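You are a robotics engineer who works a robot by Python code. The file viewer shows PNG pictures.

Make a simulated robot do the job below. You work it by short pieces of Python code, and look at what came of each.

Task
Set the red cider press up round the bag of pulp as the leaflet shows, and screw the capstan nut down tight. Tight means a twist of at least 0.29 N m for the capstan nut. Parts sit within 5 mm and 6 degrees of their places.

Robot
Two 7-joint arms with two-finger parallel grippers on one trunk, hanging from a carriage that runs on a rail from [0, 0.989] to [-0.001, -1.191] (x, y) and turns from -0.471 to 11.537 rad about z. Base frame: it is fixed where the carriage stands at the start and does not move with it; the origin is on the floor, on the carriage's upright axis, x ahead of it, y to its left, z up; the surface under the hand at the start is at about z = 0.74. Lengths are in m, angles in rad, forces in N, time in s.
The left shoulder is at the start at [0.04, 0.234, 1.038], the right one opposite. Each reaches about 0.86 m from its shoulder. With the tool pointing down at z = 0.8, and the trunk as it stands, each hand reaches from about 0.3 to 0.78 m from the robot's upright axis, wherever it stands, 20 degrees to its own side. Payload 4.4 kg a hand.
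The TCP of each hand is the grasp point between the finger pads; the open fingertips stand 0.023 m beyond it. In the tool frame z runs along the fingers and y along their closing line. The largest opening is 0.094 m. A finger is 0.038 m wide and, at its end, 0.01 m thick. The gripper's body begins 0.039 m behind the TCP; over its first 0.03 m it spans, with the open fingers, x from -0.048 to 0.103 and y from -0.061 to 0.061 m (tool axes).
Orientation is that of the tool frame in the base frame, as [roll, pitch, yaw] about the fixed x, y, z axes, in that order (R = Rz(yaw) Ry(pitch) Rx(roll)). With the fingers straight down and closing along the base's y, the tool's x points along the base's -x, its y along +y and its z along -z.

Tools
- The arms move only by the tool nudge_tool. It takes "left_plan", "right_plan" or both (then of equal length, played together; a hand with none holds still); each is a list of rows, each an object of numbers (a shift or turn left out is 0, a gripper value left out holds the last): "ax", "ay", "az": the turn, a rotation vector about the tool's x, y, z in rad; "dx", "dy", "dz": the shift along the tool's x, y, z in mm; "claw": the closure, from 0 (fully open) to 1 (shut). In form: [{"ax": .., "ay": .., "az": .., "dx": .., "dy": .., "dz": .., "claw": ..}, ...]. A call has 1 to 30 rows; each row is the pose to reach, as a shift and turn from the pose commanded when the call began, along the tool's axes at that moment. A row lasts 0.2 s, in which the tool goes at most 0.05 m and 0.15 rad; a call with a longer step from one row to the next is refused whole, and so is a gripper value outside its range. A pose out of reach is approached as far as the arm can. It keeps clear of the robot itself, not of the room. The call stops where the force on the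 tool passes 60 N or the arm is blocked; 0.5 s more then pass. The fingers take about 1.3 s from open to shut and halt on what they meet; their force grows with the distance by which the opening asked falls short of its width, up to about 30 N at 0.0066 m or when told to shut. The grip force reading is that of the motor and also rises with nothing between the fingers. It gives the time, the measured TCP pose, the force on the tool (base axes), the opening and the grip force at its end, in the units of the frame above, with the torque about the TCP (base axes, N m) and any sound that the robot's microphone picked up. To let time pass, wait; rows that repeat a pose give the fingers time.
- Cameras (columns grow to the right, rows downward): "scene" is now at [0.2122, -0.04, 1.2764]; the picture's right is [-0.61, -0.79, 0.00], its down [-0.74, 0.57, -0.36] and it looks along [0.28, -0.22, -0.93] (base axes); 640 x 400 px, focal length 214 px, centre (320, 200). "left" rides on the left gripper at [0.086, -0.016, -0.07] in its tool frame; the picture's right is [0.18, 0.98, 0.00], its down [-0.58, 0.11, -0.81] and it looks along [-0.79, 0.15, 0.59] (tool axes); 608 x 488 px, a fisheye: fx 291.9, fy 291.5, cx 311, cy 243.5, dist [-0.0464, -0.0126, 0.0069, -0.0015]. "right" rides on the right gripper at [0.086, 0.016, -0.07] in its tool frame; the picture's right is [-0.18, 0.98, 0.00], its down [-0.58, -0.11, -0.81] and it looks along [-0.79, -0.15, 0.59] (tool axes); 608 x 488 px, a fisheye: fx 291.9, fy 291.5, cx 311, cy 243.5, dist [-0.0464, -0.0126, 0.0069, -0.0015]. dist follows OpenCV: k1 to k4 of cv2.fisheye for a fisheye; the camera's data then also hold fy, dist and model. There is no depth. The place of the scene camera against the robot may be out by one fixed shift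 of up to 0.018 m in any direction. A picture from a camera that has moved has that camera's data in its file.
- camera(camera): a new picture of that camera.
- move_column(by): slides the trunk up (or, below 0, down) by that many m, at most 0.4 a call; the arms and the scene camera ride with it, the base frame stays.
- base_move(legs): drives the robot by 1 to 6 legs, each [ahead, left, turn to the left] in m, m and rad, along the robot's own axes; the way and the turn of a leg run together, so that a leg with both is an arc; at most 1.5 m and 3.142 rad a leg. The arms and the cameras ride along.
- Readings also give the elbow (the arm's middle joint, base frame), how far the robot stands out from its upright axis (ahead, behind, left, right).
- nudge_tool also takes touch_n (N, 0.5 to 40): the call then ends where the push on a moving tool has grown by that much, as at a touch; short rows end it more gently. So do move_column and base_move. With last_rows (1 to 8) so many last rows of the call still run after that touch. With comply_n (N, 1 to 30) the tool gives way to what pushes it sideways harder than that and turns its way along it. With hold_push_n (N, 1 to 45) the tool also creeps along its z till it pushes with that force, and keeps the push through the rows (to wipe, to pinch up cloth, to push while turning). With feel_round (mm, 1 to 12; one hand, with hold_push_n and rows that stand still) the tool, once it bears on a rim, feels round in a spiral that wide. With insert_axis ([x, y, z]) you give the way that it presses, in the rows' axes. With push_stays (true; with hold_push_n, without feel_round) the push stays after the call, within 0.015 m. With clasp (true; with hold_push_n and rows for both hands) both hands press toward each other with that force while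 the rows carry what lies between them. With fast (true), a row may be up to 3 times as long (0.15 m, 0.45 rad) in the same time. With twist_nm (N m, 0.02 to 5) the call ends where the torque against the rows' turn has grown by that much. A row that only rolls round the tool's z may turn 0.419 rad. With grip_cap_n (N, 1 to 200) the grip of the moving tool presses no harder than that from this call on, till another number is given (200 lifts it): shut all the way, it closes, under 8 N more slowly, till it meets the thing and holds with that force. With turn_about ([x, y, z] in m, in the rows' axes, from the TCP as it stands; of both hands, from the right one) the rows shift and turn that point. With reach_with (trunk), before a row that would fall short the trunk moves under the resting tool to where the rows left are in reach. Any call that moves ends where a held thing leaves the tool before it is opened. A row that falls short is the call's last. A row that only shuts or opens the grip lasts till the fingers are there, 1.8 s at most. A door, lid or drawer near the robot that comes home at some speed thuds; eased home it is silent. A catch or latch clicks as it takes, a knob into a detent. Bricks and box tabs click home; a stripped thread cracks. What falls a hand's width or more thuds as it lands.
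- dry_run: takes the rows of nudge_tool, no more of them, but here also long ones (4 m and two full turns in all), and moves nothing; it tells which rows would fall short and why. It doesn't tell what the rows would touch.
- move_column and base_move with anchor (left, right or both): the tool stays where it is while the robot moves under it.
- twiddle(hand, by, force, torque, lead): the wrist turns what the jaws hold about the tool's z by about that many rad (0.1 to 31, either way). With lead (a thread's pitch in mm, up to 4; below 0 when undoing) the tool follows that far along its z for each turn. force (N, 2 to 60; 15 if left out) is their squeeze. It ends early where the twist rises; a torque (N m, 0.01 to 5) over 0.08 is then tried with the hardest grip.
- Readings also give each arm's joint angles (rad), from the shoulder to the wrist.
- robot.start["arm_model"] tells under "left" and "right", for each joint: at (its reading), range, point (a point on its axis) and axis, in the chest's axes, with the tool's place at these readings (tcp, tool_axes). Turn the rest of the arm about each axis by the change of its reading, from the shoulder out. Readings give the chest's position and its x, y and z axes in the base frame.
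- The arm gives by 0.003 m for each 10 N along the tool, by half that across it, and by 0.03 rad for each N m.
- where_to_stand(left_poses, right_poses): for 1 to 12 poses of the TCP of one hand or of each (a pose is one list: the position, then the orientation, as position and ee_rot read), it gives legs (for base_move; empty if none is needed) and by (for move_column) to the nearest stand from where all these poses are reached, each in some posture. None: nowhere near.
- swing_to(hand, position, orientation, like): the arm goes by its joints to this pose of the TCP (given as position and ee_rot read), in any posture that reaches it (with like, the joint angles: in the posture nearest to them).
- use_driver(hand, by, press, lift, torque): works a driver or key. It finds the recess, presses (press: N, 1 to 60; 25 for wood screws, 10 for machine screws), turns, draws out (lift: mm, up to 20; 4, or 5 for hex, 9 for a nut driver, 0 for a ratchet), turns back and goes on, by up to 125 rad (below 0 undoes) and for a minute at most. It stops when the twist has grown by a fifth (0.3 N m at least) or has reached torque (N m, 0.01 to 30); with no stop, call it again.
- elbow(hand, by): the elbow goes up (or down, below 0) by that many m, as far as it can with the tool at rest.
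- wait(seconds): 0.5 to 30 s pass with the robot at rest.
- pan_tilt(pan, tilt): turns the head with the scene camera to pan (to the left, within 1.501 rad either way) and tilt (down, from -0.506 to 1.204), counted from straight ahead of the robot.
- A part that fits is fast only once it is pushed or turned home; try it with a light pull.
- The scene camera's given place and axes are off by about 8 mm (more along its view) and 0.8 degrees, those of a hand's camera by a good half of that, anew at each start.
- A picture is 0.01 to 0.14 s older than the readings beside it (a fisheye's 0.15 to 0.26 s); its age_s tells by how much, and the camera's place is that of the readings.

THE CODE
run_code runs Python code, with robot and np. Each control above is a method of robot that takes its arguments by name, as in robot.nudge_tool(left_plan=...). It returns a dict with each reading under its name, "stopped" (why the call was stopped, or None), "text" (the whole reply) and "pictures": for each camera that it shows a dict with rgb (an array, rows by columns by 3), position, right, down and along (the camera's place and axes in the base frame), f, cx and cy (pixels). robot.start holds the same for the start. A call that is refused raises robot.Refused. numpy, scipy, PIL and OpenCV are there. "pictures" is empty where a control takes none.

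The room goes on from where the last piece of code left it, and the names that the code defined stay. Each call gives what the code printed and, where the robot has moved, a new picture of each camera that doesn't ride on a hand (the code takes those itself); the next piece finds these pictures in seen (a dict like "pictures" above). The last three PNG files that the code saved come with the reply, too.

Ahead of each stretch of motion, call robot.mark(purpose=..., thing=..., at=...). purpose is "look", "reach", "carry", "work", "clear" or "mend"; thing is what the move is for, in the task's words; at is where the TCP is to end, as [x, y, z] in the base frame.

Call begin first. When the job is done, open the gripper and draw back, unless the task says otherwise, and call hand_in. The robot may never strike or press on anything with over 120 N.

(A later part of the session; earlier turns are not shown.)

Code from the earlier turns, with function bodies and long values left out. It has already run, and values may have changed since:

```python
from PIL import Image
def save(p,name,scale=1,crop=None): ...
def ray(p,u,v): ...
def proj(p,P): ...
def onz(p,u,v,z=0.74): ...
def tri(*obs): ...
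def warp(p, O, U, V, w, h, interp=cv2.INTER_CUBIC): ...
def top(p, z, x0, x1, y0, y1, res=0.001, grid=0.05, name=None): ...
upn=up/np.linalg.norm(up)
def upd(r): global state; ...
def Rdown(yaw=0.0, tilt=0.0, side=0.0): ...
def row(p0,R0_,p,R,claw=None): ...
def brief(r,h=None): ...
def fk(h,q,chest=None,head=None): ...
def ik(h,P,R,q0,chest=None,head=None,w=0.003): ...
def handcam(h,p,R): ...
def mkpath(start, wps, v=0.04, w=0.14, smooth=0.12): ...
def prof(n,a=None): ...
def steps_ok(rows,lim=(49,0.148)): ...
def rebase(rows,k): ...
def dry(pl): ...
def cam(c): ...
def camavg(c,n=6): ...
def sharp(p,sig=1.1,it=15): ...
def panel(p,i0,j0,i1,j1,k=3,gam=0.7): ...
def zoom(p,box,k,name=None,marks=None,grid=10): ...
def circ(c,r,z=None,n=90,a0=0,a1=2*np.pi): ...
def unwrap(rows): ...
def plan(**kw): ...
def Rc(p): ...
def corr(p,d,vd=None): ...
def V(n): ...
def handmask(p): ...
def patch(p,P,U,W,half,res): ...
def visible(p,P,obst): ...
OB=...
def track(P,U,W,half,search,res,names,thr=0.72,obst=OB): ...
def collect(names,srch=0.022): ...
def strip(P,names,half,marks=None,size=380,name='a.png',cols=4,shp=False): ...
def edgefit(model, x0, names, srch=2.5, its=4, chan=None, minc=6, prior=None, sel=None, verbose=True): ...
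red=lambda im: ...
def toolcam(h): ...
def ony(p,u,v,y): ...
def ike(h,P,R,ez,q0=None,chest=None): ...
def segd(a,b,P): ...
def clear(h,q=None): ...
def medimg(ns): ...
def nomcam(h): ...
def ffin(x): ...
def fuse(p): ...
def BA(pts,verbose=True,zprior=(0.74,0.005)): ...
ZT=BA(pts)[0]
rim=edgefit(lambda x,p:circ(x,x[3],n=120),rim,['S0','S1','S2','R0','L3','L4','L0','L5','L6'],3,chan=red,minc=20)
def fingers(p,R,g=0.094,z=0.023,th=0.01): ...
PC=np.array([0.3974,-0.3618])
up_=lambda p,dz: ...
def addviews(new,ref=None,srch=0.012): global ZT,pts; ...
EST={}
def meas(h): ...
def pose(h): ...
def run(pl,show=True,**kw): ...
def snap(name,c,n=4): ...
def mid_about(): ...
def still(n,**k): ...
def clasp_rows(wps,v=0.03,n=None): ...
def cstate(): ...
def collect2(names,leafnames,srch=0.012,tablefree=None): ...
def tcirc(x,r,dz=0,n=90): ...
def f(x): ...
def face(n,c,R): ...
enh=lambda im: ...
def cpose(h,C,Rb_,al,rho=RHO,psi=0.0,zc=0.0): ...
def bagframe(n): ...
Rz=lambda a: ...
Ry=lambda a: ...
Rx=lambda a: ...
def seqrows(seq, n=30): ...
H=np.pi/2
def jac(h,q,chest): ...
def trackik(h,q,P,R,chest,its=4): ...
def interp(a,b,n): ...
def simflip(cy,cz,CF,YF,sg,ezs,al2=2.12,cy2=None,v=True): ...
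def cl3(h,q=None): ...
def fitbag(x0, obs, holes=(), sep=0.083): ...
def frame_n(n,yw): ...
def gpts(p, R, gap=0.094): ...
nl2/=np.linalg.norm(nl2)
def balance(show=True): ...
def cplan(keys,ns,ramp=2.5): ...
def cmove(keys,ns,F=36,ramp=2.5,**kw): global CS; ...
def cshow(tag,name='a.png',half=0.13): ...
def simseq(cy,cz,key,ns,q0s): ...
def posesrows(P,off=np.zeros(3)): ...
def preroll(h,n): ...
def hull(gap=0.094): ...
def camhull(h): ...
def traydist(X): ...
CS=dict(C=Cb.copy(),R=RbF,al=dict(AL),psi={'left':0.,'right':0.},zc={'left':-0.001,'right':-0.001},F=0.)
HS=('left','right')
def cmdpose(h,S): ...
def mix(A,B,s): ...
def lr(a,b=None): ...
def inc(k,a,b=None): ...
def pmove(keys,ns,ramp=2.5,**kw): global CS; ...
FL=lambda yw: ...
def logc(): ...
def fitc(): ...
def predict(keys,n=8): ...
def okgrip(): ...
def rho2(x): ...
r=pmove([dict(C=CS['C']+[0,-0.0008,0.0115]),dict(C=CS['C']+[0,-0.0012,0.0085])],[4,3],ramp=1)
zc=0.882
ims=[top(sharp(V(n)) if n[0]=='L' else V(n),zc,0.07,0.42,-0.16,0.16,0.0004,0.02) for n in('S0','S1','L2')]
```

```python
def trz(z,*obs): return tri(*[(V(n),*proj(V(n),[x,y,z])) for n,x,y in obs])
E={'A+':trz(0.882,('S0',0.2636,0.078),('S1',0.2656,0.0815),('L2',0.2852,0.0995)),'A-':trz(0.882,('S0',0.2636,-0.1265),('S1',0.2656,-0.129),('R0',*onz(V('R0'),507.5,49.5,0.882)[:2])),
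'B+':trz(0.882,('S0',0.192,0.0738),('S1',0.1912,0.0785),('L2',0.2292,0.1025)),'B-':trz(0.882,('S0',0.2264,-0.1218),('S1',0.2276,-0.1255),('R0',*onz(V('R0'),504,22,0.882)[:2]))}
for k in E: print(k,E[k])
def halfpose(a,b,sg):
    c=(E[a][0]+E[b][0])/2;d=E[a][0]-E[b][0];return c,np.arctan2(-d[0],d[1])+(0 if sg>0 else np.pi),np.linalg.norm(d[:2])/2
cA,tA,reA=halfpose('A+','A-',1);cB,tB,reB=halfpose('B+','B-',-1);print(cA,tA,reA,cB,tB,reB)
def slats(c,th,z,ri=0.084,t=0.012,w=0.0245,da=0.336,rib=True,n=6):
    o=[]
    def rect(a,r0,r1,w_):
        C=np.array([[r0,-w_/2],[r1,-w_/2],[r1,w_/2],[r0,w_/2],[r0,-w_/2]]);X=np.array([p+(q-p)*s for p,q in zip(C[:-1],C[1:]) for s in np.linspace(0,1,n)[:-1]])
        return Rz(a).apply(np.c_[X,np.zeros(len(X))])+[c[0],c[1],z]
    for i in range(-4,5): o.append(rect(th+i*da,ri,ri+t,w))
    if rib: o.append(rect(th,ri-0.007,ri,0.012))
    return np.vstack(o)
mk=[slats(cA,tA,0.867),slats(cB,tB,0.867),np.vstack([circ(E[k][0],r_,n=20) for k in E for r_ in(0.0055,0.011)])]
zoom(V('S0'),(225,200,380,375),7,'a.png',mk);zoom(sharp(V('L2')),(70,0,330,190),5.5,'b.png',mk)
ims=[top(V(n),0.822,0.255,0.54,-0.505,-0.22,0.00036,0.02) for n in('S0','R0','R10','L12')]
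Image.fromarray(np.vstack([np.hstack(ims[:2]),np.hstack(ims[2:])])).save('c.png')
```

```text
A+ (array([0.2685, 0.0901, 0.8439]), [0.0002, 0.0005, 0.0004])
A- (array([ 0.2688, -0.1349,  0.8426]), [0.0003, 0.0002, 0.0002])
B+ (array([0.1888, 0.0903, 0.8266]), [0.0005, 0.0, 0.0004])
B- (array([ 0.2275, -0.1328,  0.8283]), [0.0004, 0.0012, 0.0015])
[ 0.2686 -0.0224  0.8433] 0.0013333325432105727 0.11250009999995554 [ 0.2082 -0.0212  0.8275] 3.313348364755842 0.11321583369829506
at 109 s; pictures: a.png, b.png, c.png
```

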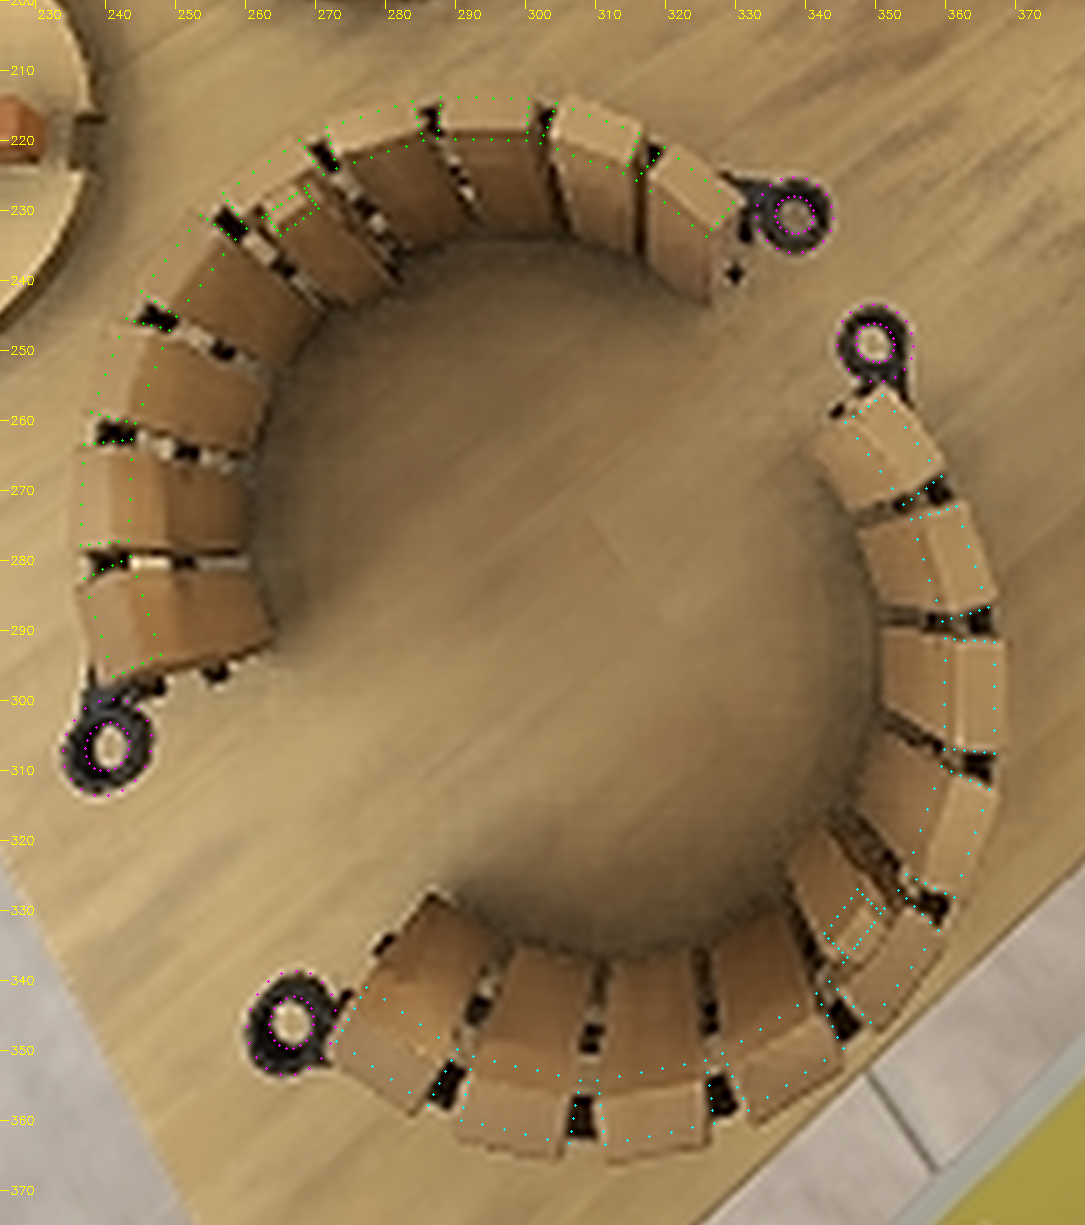

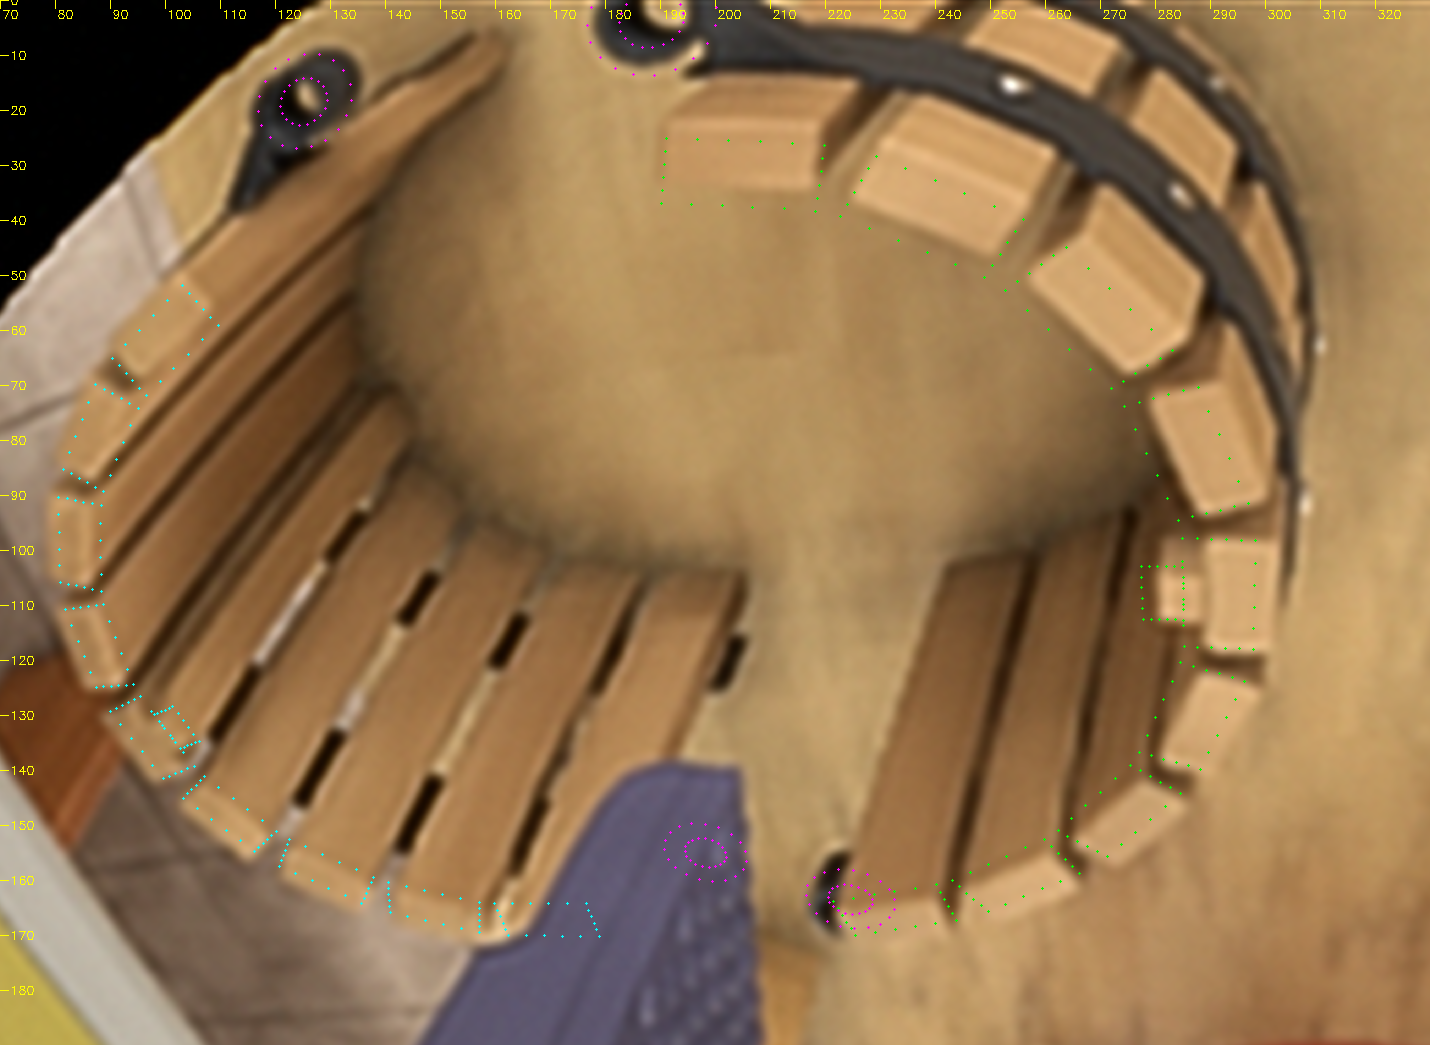

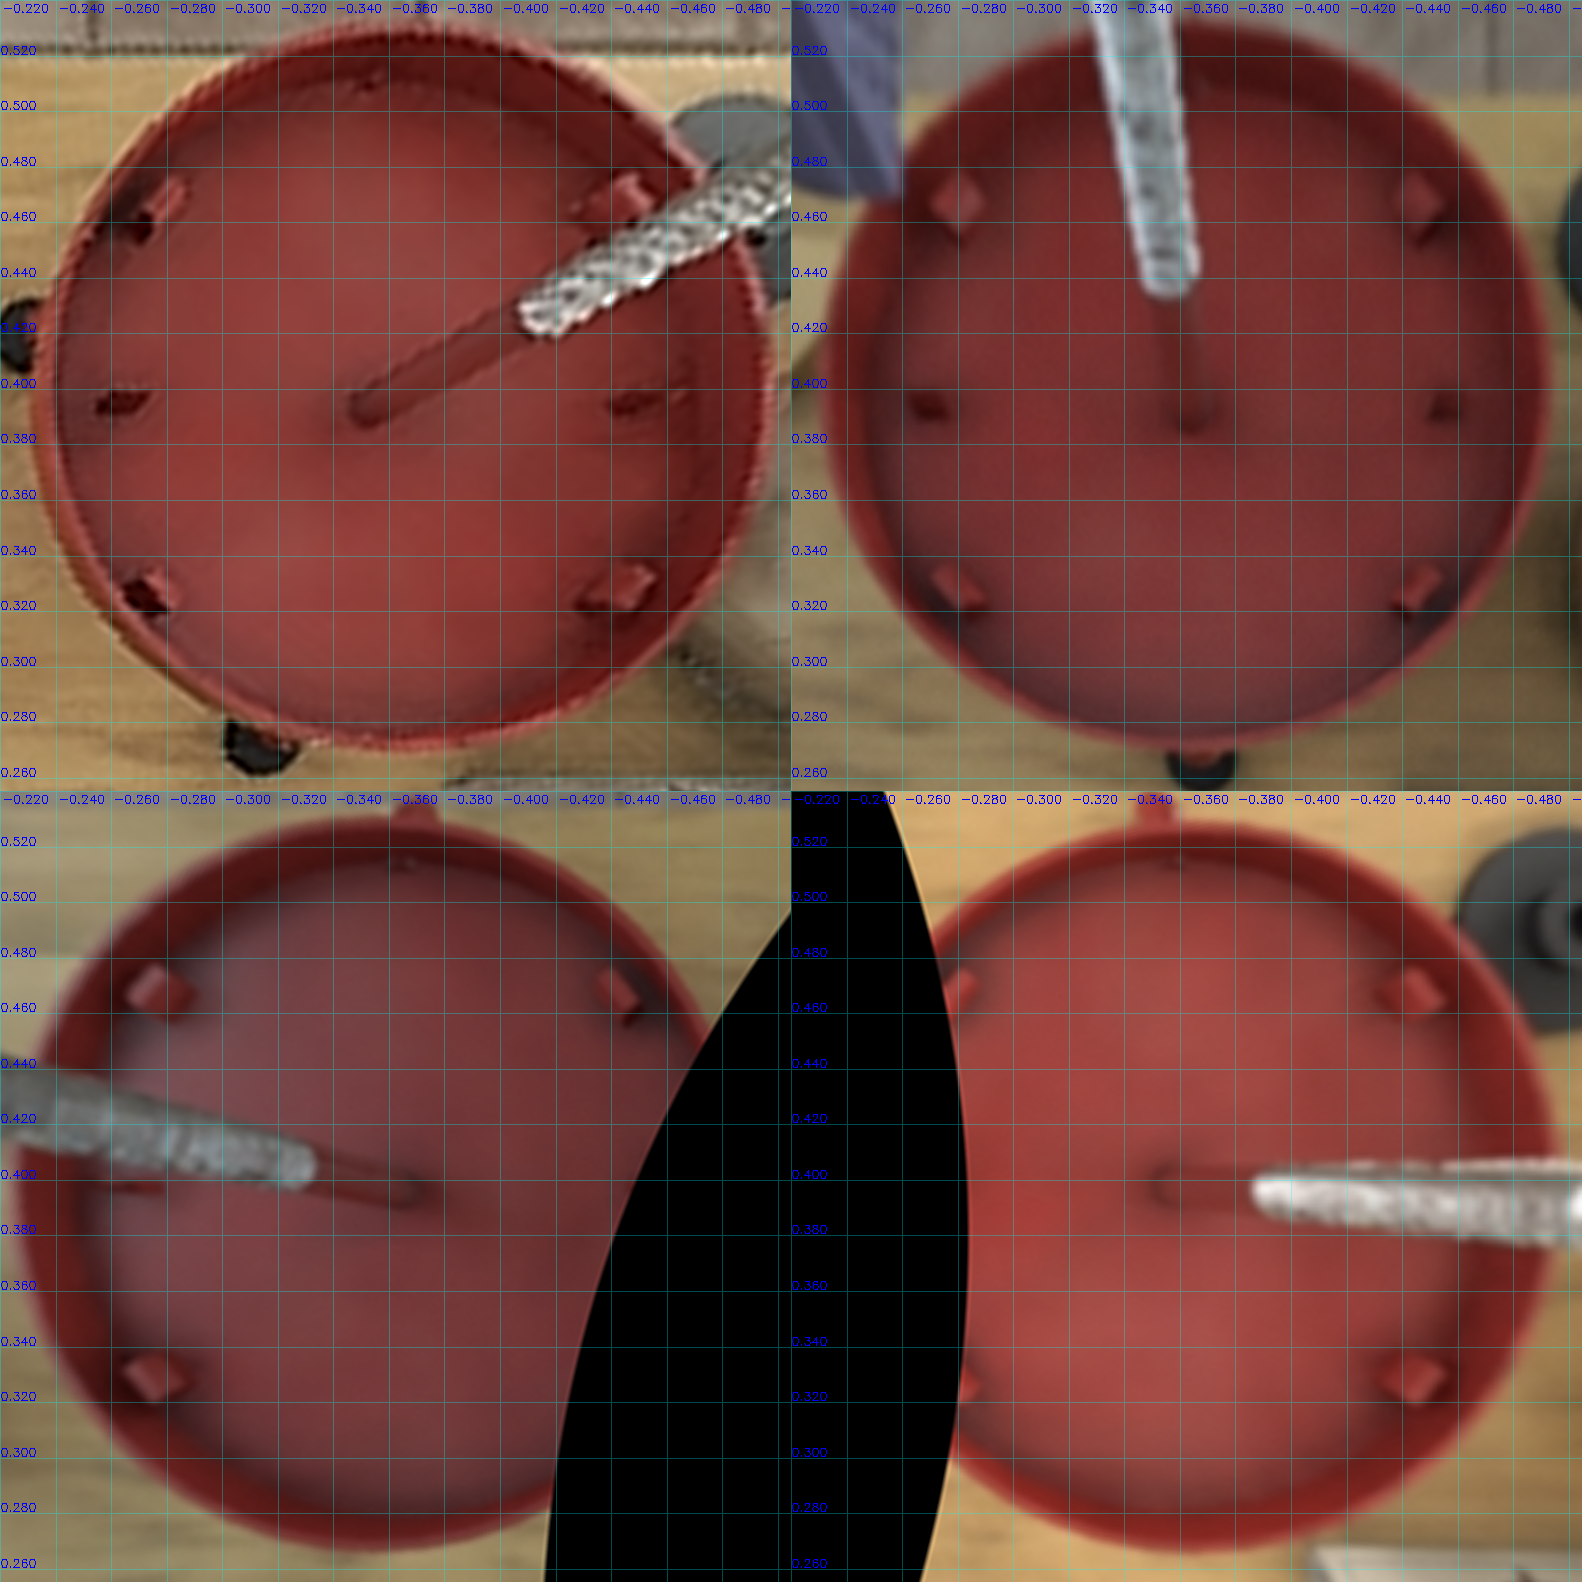

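```python
robot.mark(purpose='clear',thing='bag of pulp',at=[0.40,-0.56,0.99])
r=pmove([dict(C=CS['C']+[0,0,-0.001],rho=lr(0.074))],[5])
EST.clear()
def slats(c,th,z,ri=0.0868,t=0.0115,w=0.0245,da=0.336,rib=True,n=6):
    o=[]
    def rect(a,r0,r1,w_):
        C=np.array([[r0,-w_/2],[r1,-w_/2],[r1,w_/2],[r0,w_/2],[r0,-w_/2]]);X=np.array([p+(q-p)*s for p,q in zip(C[:-1],C[1:]) for s in np.linspace(0,1,n)[:-1]])
        return Rz(a).apply(np.c_[X,np.zeros(len(X))])+[c[0],c[1],z]
    for i in range(-4,5): o.append(rect(th+i*da,ri,ri+t,w))
    if rib: o.append(rect(th,ri-0.007,ri,0.012))
    return np.vstack(o)
RG=0.089
gB=np.r_[cB[:2]+RG*np.array([np.cos(tB),np.sin(tB)]),0.873];RB=Rdown(-H+tB-np.pi)
pl_,Rl_=pose('left');pr_,Rr_=pose('right')
robot.mark(purpose='reach',thing='cage half',at=list(gB+[0,0,0.06]))
pl=plan(left=[(pl_+[0,0.012,0.07],Rdown(-H,0.95)),([0.33,-0.17,1.0],Rdown(-H+0.05,0.5)),([0.18,-0.06,0.98],RB),(gB+[0,0,0.06],RB)],
        right=[(pr_+[0,-0.012,0.07],Rdown(H,0.95)),([0.40,-0.53,0.985],Rdown(H,0.5)),([0.40,-0.56,0.99],Rdown(H,0.15))],claw={'left':0.47},clawspan=(0.3,0.8),v=0.035)
if dry(pl):
    run(pl);print(cl3('left'),cl3('right'))
    snap('S15','scene');snap('L19','left');snap('R17','right')
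    mk=[slats(cA,tA,0.867),slats(cB,tB,0.867),np.vstack([circ(E[k][0],r_,n=20) for k in E for r_ in(0.0055,0.011)])]
    zoom(V('L19'),(60,0,560,300),3,'a.png',mk,20);zoom(V('R17'),(130,0,530,310),3.5,'b.png',[circ(rim,0.131,n=200),circ(PC,0.072,0.897),circ(PC,0.012,0.897,30)],20)
```

```text
5 rows: every row is in reach
t 110.8 None []
  left q [0.637, 0.852, -1.545, 0.841, -0.297, 1.223, 0.705] elb [0.2008, -0.1487, 1.197] [0.247 0.352 0.912]
  right q [0.927, -0.066, -2.176, 0.955, 0.658, 0.354, 0.447] elb [0.3258, -0.8302, 1.1747] [0.25  0.246 0.362]
left F [ 0.8 -0.4 -0.2] T [-0.02  0.   -0.02] contact [ 1.4 74.6 16.9] line [1.    0.008 0.001]
right F [ 0.  -0.5  0.3] T [-0.04  0.01 -0.01] contact [  0.  -75.4  21.8] line [ 1.     0.005 -0.001]
  rho {'left': np.float64(0.074), 'right': np.float64(0.074)} al {'left': np.float64(1.12), 'right': np.float64(1.12)}
15 rows: every row is in reach
t 114.3 stopped: None
  left [0.1189, -0.0353, 0.9332] [-3.14, 0.001, 1.737] F [-0.4, 0.1, -0.2] T [-0.01, -0.01, 0.0] gap 0.0497 gf 0.0 
     q [0.864, 1.679, -2.124, 1.756, -1.901, 0.333, 2.023] elb [0.0193, -0.0362, 1.4079]
  right [0.4002, -0.5584, 0.9911] [3.14, 0.152, -1.572] F [-0.3, -0.3, -0.5] T [0.01, 0.0, -0.03] gap 0.0941 gf 0.0 
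     q [1.504, -0.07, -2.286, 1.597, 1.426, -0.714, 0.187] elb [0.4093, -0.8291, 1.3652]
  >> left joints allow a turn about the tool's z of: [5.061, -1.047]
  >> right joints allow a turn about the tool's z of: [3.665, -3.142]
  >> stops so far: 1, the hardest at 63 N
[0.441 0.409 0.911] [0.267 0.354 0.465]
at 114 s; pictures: scene, a.png, b.png
```

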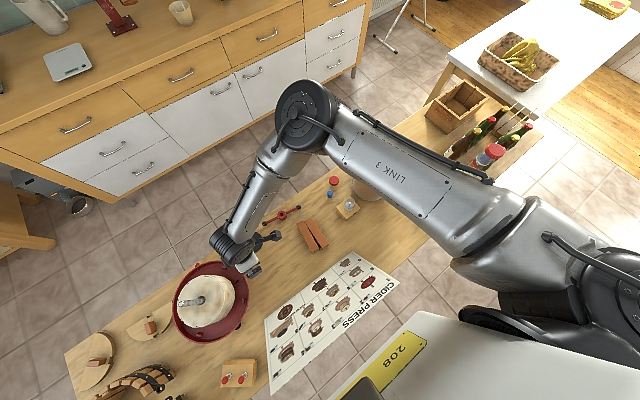

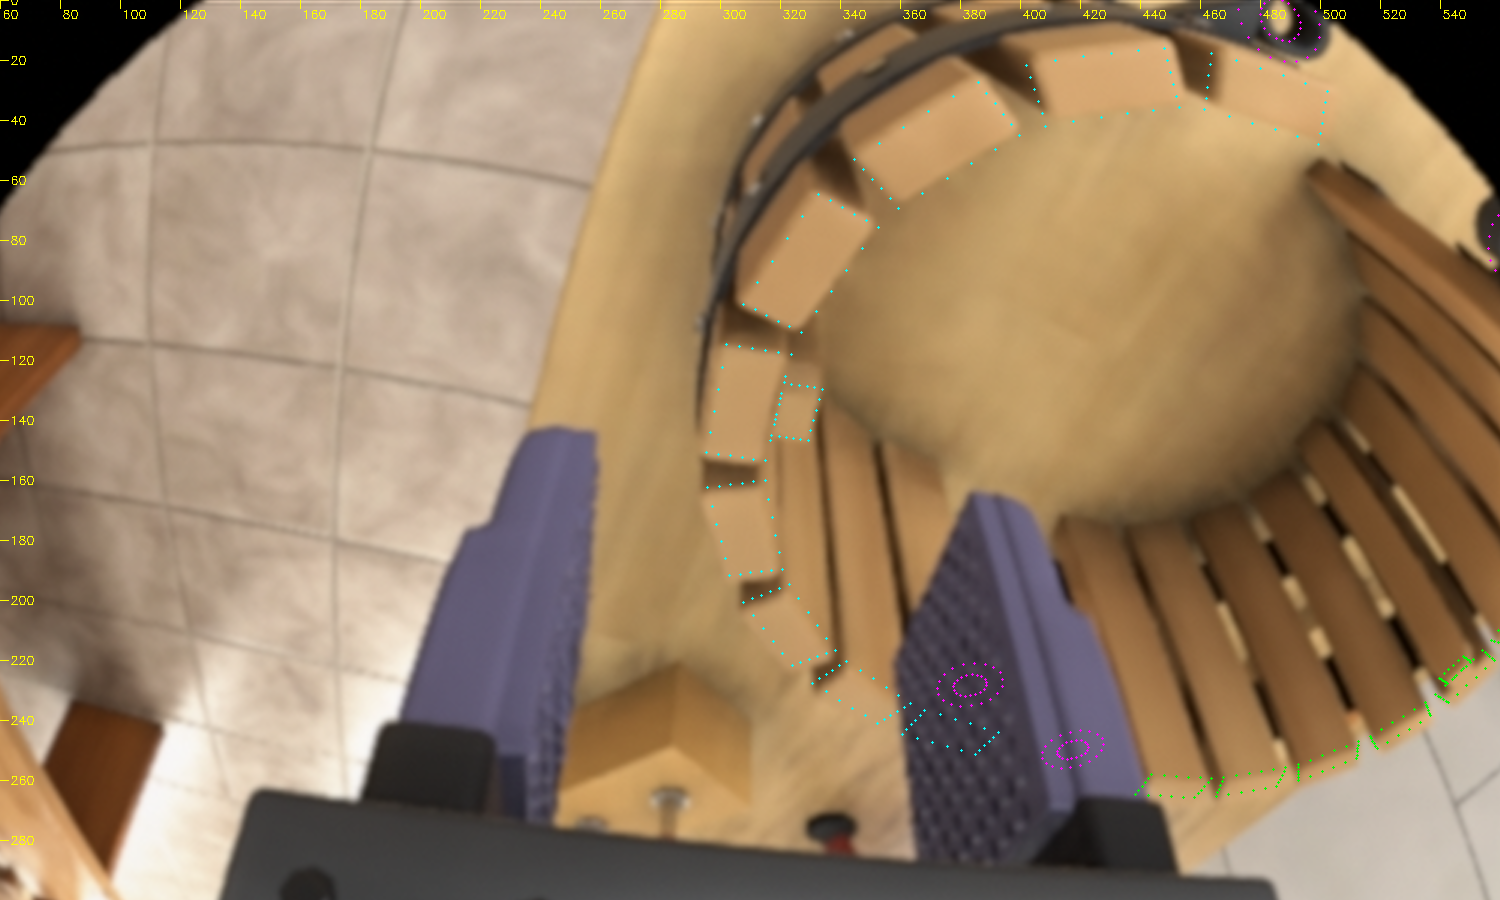

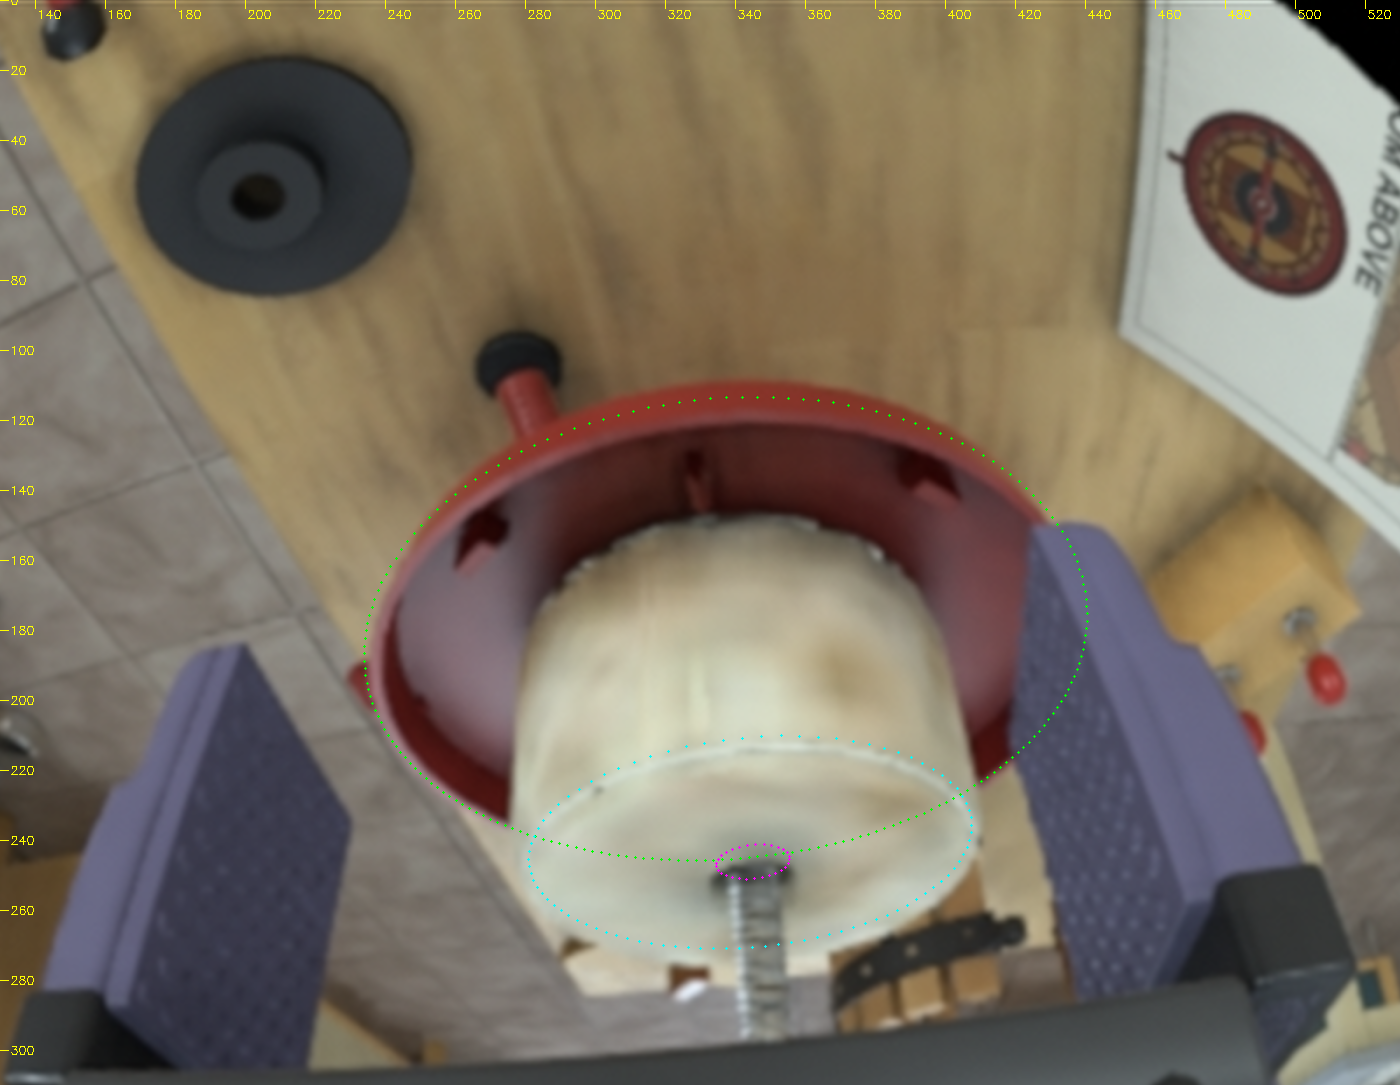

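```python
OLD=['S0','S1','S2','L0','L2','L3','L4','L5','L6','R0','R1','R2','R3','R4']
OB0=[((0.398,-0.36),0.15,0.7,0.84),((0.362,-0.592),0.095,0.7,0.85),((0.24,-0.015),0.165,0.7,0.88),((0.15,-0.3),0.08,0.7,0.8)]
OB[:]=OB0
PTS0=collect(OLD,0.012)
NEW=['S9','S10','L12','L13','R10','R11','L14','R12','L18','R16','S15','L19','R17']
OBN=[((0.398,-0.36),0.15,0.7,0.84),((0.398,-0.36),0.125,0.7,0.96),((0.24,-0.015),0.165,0.7,0.88),((0.15,-0.3),0.08,0.7,0.8)]
def collect_new(new,ref=('S0','S2','R0','L2','L4','R2','L5'),srch=0.012,freeA=False):
    pts=[];ex,ey=np.eye(3)[:2];names=list(ref)+list(new)
    Pb2=np.array([0.2372,-0.4531,0.745])+0.003*nl2;ey2=np.array([0.0187,1,0]);up2=Rz(-0.0187).apply(upn)
    for a in np.arange(0.035,0.28,0.04):
        for y in np.arange(-0.40,-0.02,0.045):
            o=track(Pb2+up2*a+ey2*y,ey2,up2,0.028,srch,0.001,new,0.75,OBN)
            if o: pts.append([Pb2+up2*a+ey2*y,'free',o])
    for x in np.arange(0.10,0.56,0.03):
        for y in np.arange(-0.92,0.16,0.03):
            if x<0.26 and y<-0.42: continue
            if x>0.28 and y<-0.69 and x<0.48 and y>-0.81: continue
            if x>0.44 and (-0.82<y<-0.49): continue
            if x>0.42 and y>-0.22 and not freeA: continue
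            nm=names if not(0.26<x<0.48 and -0.70<y<-0.48) else [n for n in new if n not in('S9','S10','L12','L13','R10','R11','L14','R12','L18','R16')]
            P=np.array([x,y,ZT]);o=track(P,ex,ey,0.028,srch,0.001,nm,0.7,OBN)
            if o and any(n in o for n in new): pts.append([P,'table',o])
    for x in list(np.arange(0.8,1.5,0.1))+list(np.arange(-0.5,-0.09,0.1)):
        for y in np.arange(-1.4,0.6,0.1):
            P=np.array([x,y,0.]);o=track(P,ex,ey,0.14,0.06,0.004,names,0.8,[])
            if o and any(n in o for n in new): pts.append([P,'floor',o])
    return pts
PTS1=collect_new(NEW);print(len(PTS0),len(PTS1));ZT=BA(PTS0+PTS1)[0]
rim0=edgefit(lambda x,p:circ(x,x[3],n=120),rim,['S0','S1','S2','R0','L3','L4','L0','L5','L6'],3,chan=red,minc=20)
for ns in(['S9','R10','L12'],['S10','L13','R11'],['S15'],['R17']):
    edgefit(lambda x,p:circ([x[0],x[1],rim0[2]],rim0[3],n=120),rim0[:2],ns,4,chan=red,minc=20)
zoom(V('R17'),(200,80,480,310),5,'b.png',[circ(rim0,0.131,n=200),circ(rim0,0.072,0.897),circ(rim0,0.012,0.897,30),np.array([[rim0[0],rim0[1],z] for z in np.linspace(0.9,1.0,11)])])
strip(rim0[:3],['S10','S15'],0.17,[circ(rim0,0.131,n=200),circ(rim0,0.072,0.897),np.array([[rim0[0],rim0[1],z] for z in np.linspace(0.9,1.0,11)])],750,'a.png',2)
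```

```text
180 177
it 19 plane [0.7421 0.0021 0.0096 0.0007] sd zt 0.0006
scene [ 1.8342 -1.2892  9.9589 -0.483   4.6168 -0.5356] sd [0.5 0.6 0.8 1.  1.  1.1]
left [-0.948   3.2211 -1.1651  3.8373 -3.6498 -0.7346] sd [0.2 0.5 0.5 0.9 1.  0.9]
right [-0.9094 -1.2432 -0.7903  5.8337 -5.2372  3.5206] sd [0.2 0.5 0.4 0.9 1.  0.9]
L0 35 0.08 [ 0.3 -0.8 -0.2 -1.3  1.3 -1.4]
L12 28 0.06 [-0.2 -0.2  0.2 -0.5 -0.2 -0.7]
L13 54 0.08 [-0.7  1.1  0.7  2.7  0.2  0.3]
L14 7 0.07 [-0.1 -0.6  0.9 -1.5  0.9  0.2]
L18 10 0.1 [-0.2  0.   0.  -0.3  0.2 -0.8]
L2 48 0.07 [-0.2  0.9 -0.1 -1.8 -2.1  0.6]
L3 44 0.09 [ 0.4  0.5 -0.  -0.9  0.1 -0. ]
L4 100 0.1 [-0.3  0.4 -0.   0.2  0.4 -0.3]
L5 58 0.15 [-0.5 -0.4  1.  -0.8  1.6 -0.8]
L6 40 0.19 [-0.  -0.4 -0.5 -0.3 -0.  -0.2]
R0 66 0.22 [-0.1 -0.2  0.3 -2.7 -0.8  0.7]
R1 29 0.07 [ 0.2 -0.1  0.6  1.8  0.7  2. ]
R10 23 0.11 [-0.2 -0.8  0.  -2.   0.2 -0.1]
R11 42 0.09 [ 0.1  0.9 -0.   0.8 -2.4  1. ]
R12 11 0.1 [ 0.2 -0.1 -0.4 -0.7 -0.3  0.9]
R16 18 0.1 [ 0.3  0.3  0.2  1.7  0.2 -0. ]
R17 27 0.08 [ 0.2  0.3 -0.9 -1.3 -1.6  0.7]
R2 44 0.22 [ 0.6 -0.2 -0.5  2.8  2.4 -6.5]
R3 30 0.17 [ 0.6 -0.9 -0.9  1.3  0.8  1. ]
R4 10 0.08 [-0.3  0.2 -0.1  0.2  0.6 -0. ]
S0 140 0.08 [ 0.3 -0.1 -0.2 -0.5  0.1 -0. ]
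S1 87 0.08 [ 0.1 -0.8 -0.3 -0.  -0.4  0.1]
S10 74 0.06 [-0.2  0.3  0.2  0.2  0.  -0.1]
S15 97 0.09 [-0.2  0.4 -0.2 -0.2  0.3 -0.2]
S2 170 0.07 [ 0.1  0.1  0.2 -0.1  0.1 -0.3]
S9 119 0.08 [-0.1  0.   0.2  0.5  0.   0.6]
[ 0.3975 -0.3617  0.8278  0.13  ] [('S0', 99, 0.21), ('S1', 111, 0.23), ('S2', 108, 0.2), ('R0', 109, 0.24), ('L3', 85, 0.38), ('L4', 40, 0.2), ('L0', 35, 0.38), ('L5', 32, 0.63), ('L6', 34, 0.54)]
[ 0.3977 -0.3618] [('S9', 103, 0.19), ('R10', 83, 0.43), ('L12', 81, 0.17)]
[ 0.3974 -0.3623] [('S10', 98, 0.29), ('L13', 30, 0.38), ('R11', 82, 0.78)]
[ 0.3976 -0.3628] [('S15', 109, 0.17)]
[ 0.3947 -0.3656] [('R17', 36, 0.51)]
at 114 s; pictures: b.png, a.png
```

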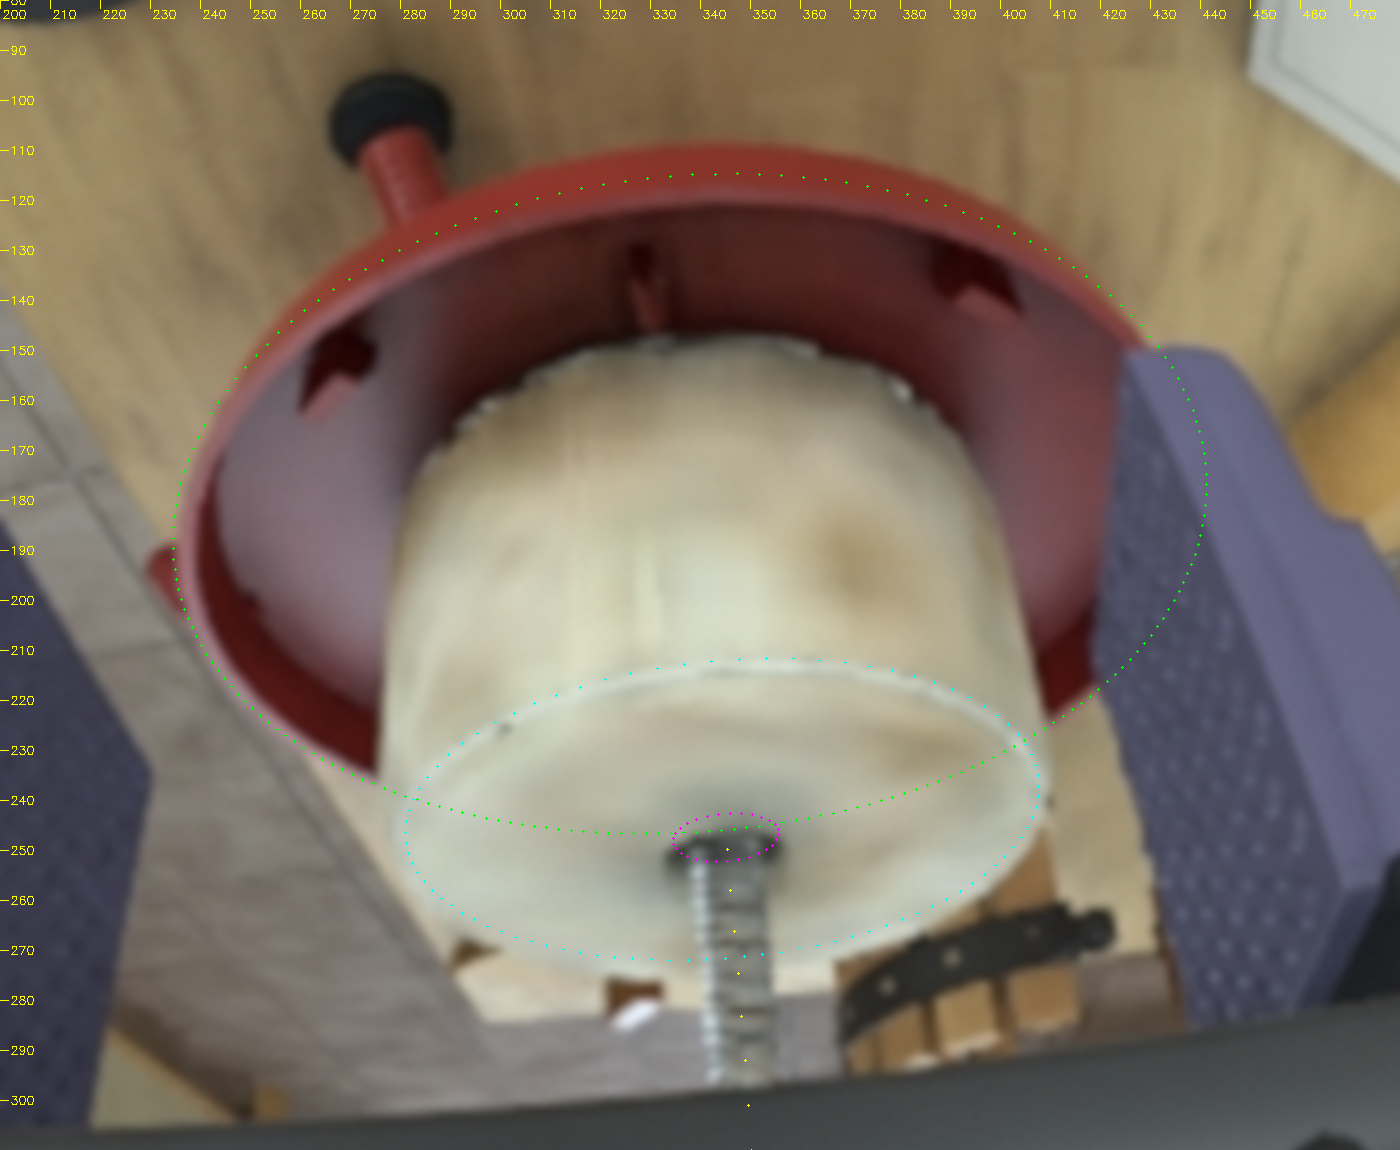

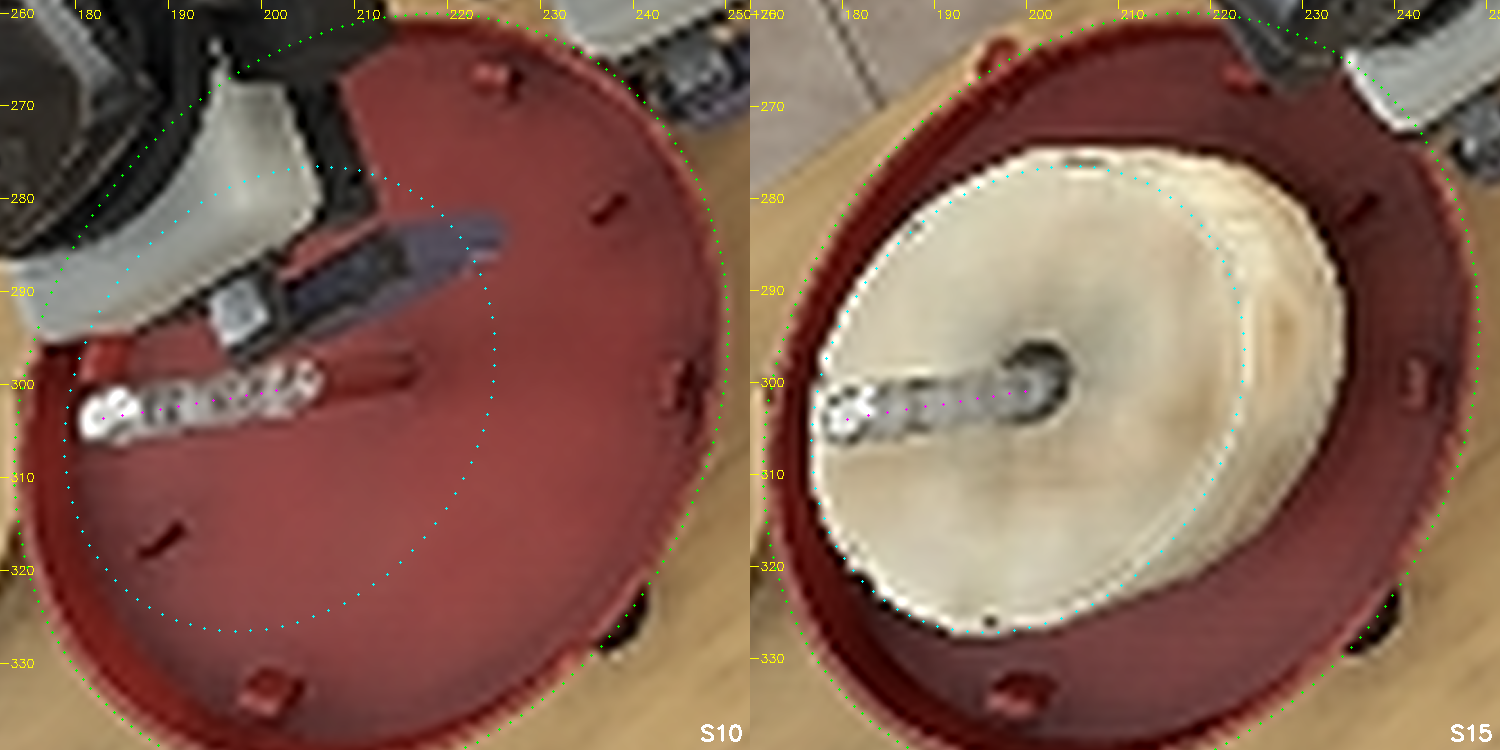

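```python
PC=np.array([0.3977,-0.362])
gB[2]=0.874
robot.mark(purpose='reach',thing='cage half',at=list(gB))
r=run(plan(left=[(gB,RB)],v=0.016),touch_n=4)
snap('L20','left');zoom(V('L20'),(60,0,560,300),3,'a.png',mk+[circ(cB,0.101,0.848,200)],20)
```

```text
t 117.1 stopped: None
  left [0.1199, -0.0345, 0.8756] [-3.139, 0.0, 1.74] F [-0.1, -0.2, -0.2] T [0.01, -0.01, 0.01] gap 0.0497 gf 0.0 
     q [0.778, 1.496, -2.18, 1.592, -1.972, 0.188, 2.19] elb [0.062, -0.0384, 1.3574]
  >> left joints allow a turn about the tool's z of: [5.411, -0.873]
  >> stops so far: 1, the hardest at 63 N
at 117 s; pictures: scene, a.png
```

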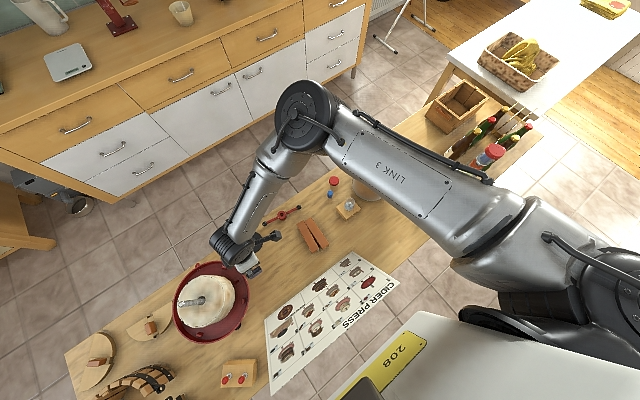

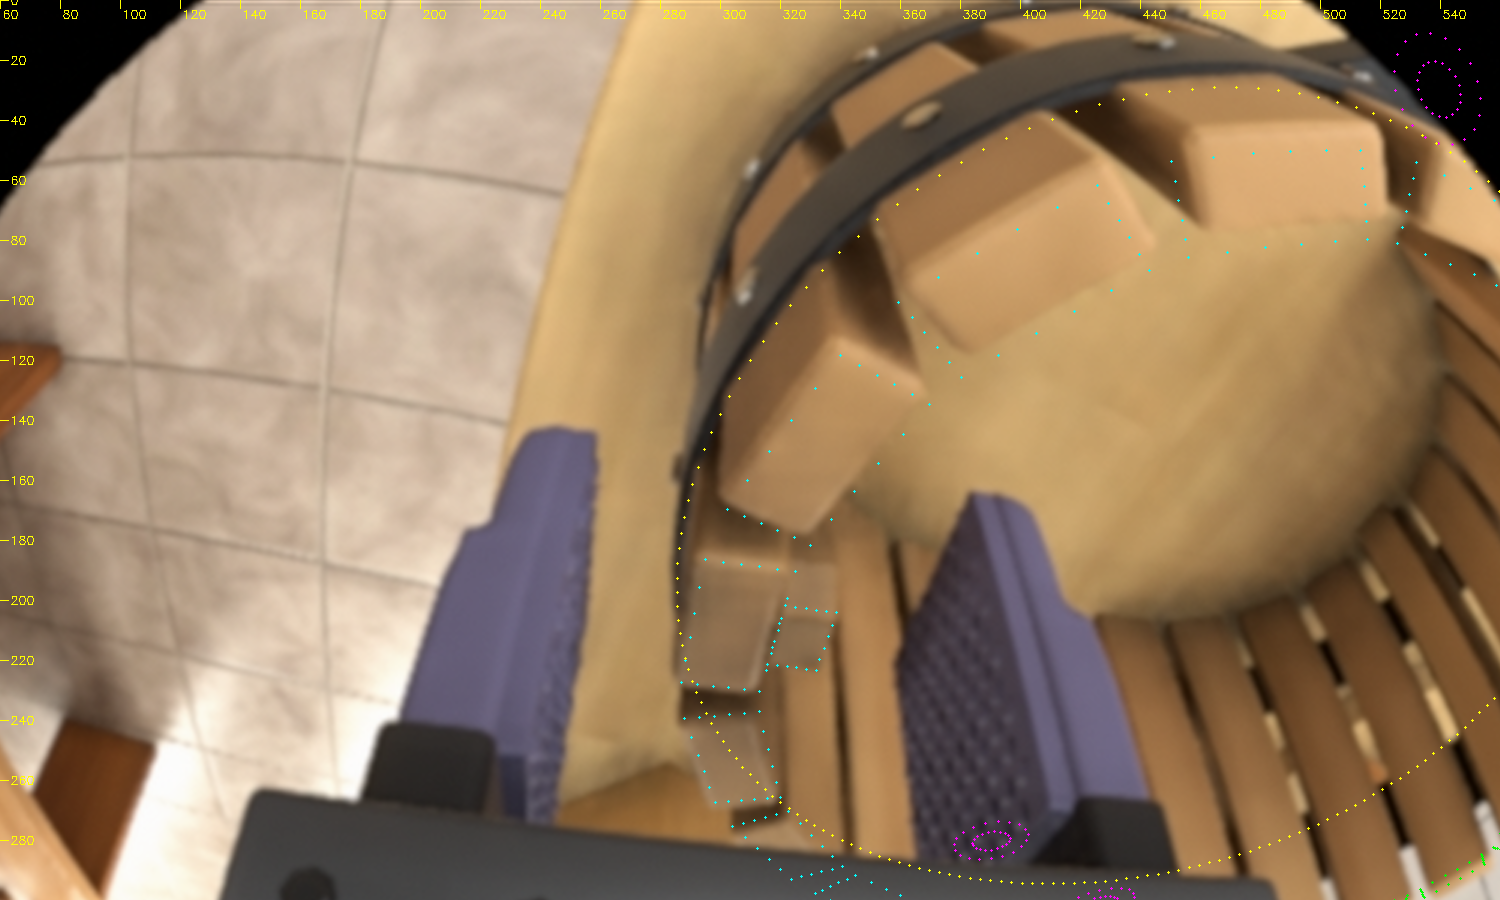

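```python
def grip(h,c,dz=0.0,cap=None,n=1):
    kw={} if cap is None else dict(grip_cap_n=cap)
    rows=[dict(dx=0.,dy=0.,dz=float(dz*1000),ax=0.,ay=0.,az=0.,claw=float(c)) for _ in range(n)]
    return run({h+'_plan':rows},**kw)
r=grip('left',1.0,0.0035,n=3)
snap('L21','left');HB=pose('left')
robot.mark(purpose='carry',thing='cage half',at=[PC[0]-RG,PC[1],0.94])
r=run(plan(left=[(pose('left')[0]+[0,0,0.04],RB)],v=0.02))
snap('L22','left')
Image.fromarray(np.vstack([zoom(V('L21'),(200,0,600,290),2.6,None,None,20),zoom(V('L22'),(200,0,600,290),2.6,None,None,20)])).save('a.png')
```

```text
t 118.1 stopped: None
  left [0.1196, -0.0357, 0.8717] [-3.139, -0.001, 1.743] F [-0.4, 0.3, 0.3] T [-0.18, 0.0, 0.01] gap 0.0204 gf 29.8 
     q [0.77, 1.485, -2.178, 1.581, -1.974, 0.182, 2.204] elb [0.0658, -0.04, 1.3573]
  >> left joints allow a turn about the tool's z of: [5.411, -0.873]
  >> stops so far: 1, the hardest at 63 N
t 119.3 stopped: None
  left [0.1199, -0.0356, 0.9136] [-3.135, 0.0, 1.744] F [0.1, -0.4, -5.4] T [-0.05, 0.15, -0.02] gap 0.0204 gf 30.3 
     q [0.812, 1.613, -2.122, 1.702, -1.92, 0.284, 2.086] elb [0.0358, -0.0349, 1.3924]
  >> left joints allow a turn about the tool's z of: [5.061, -0.873]
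  >> stops so far: 1, the hardest at 63 N
at 119 s; pictures: scene, a.png
```

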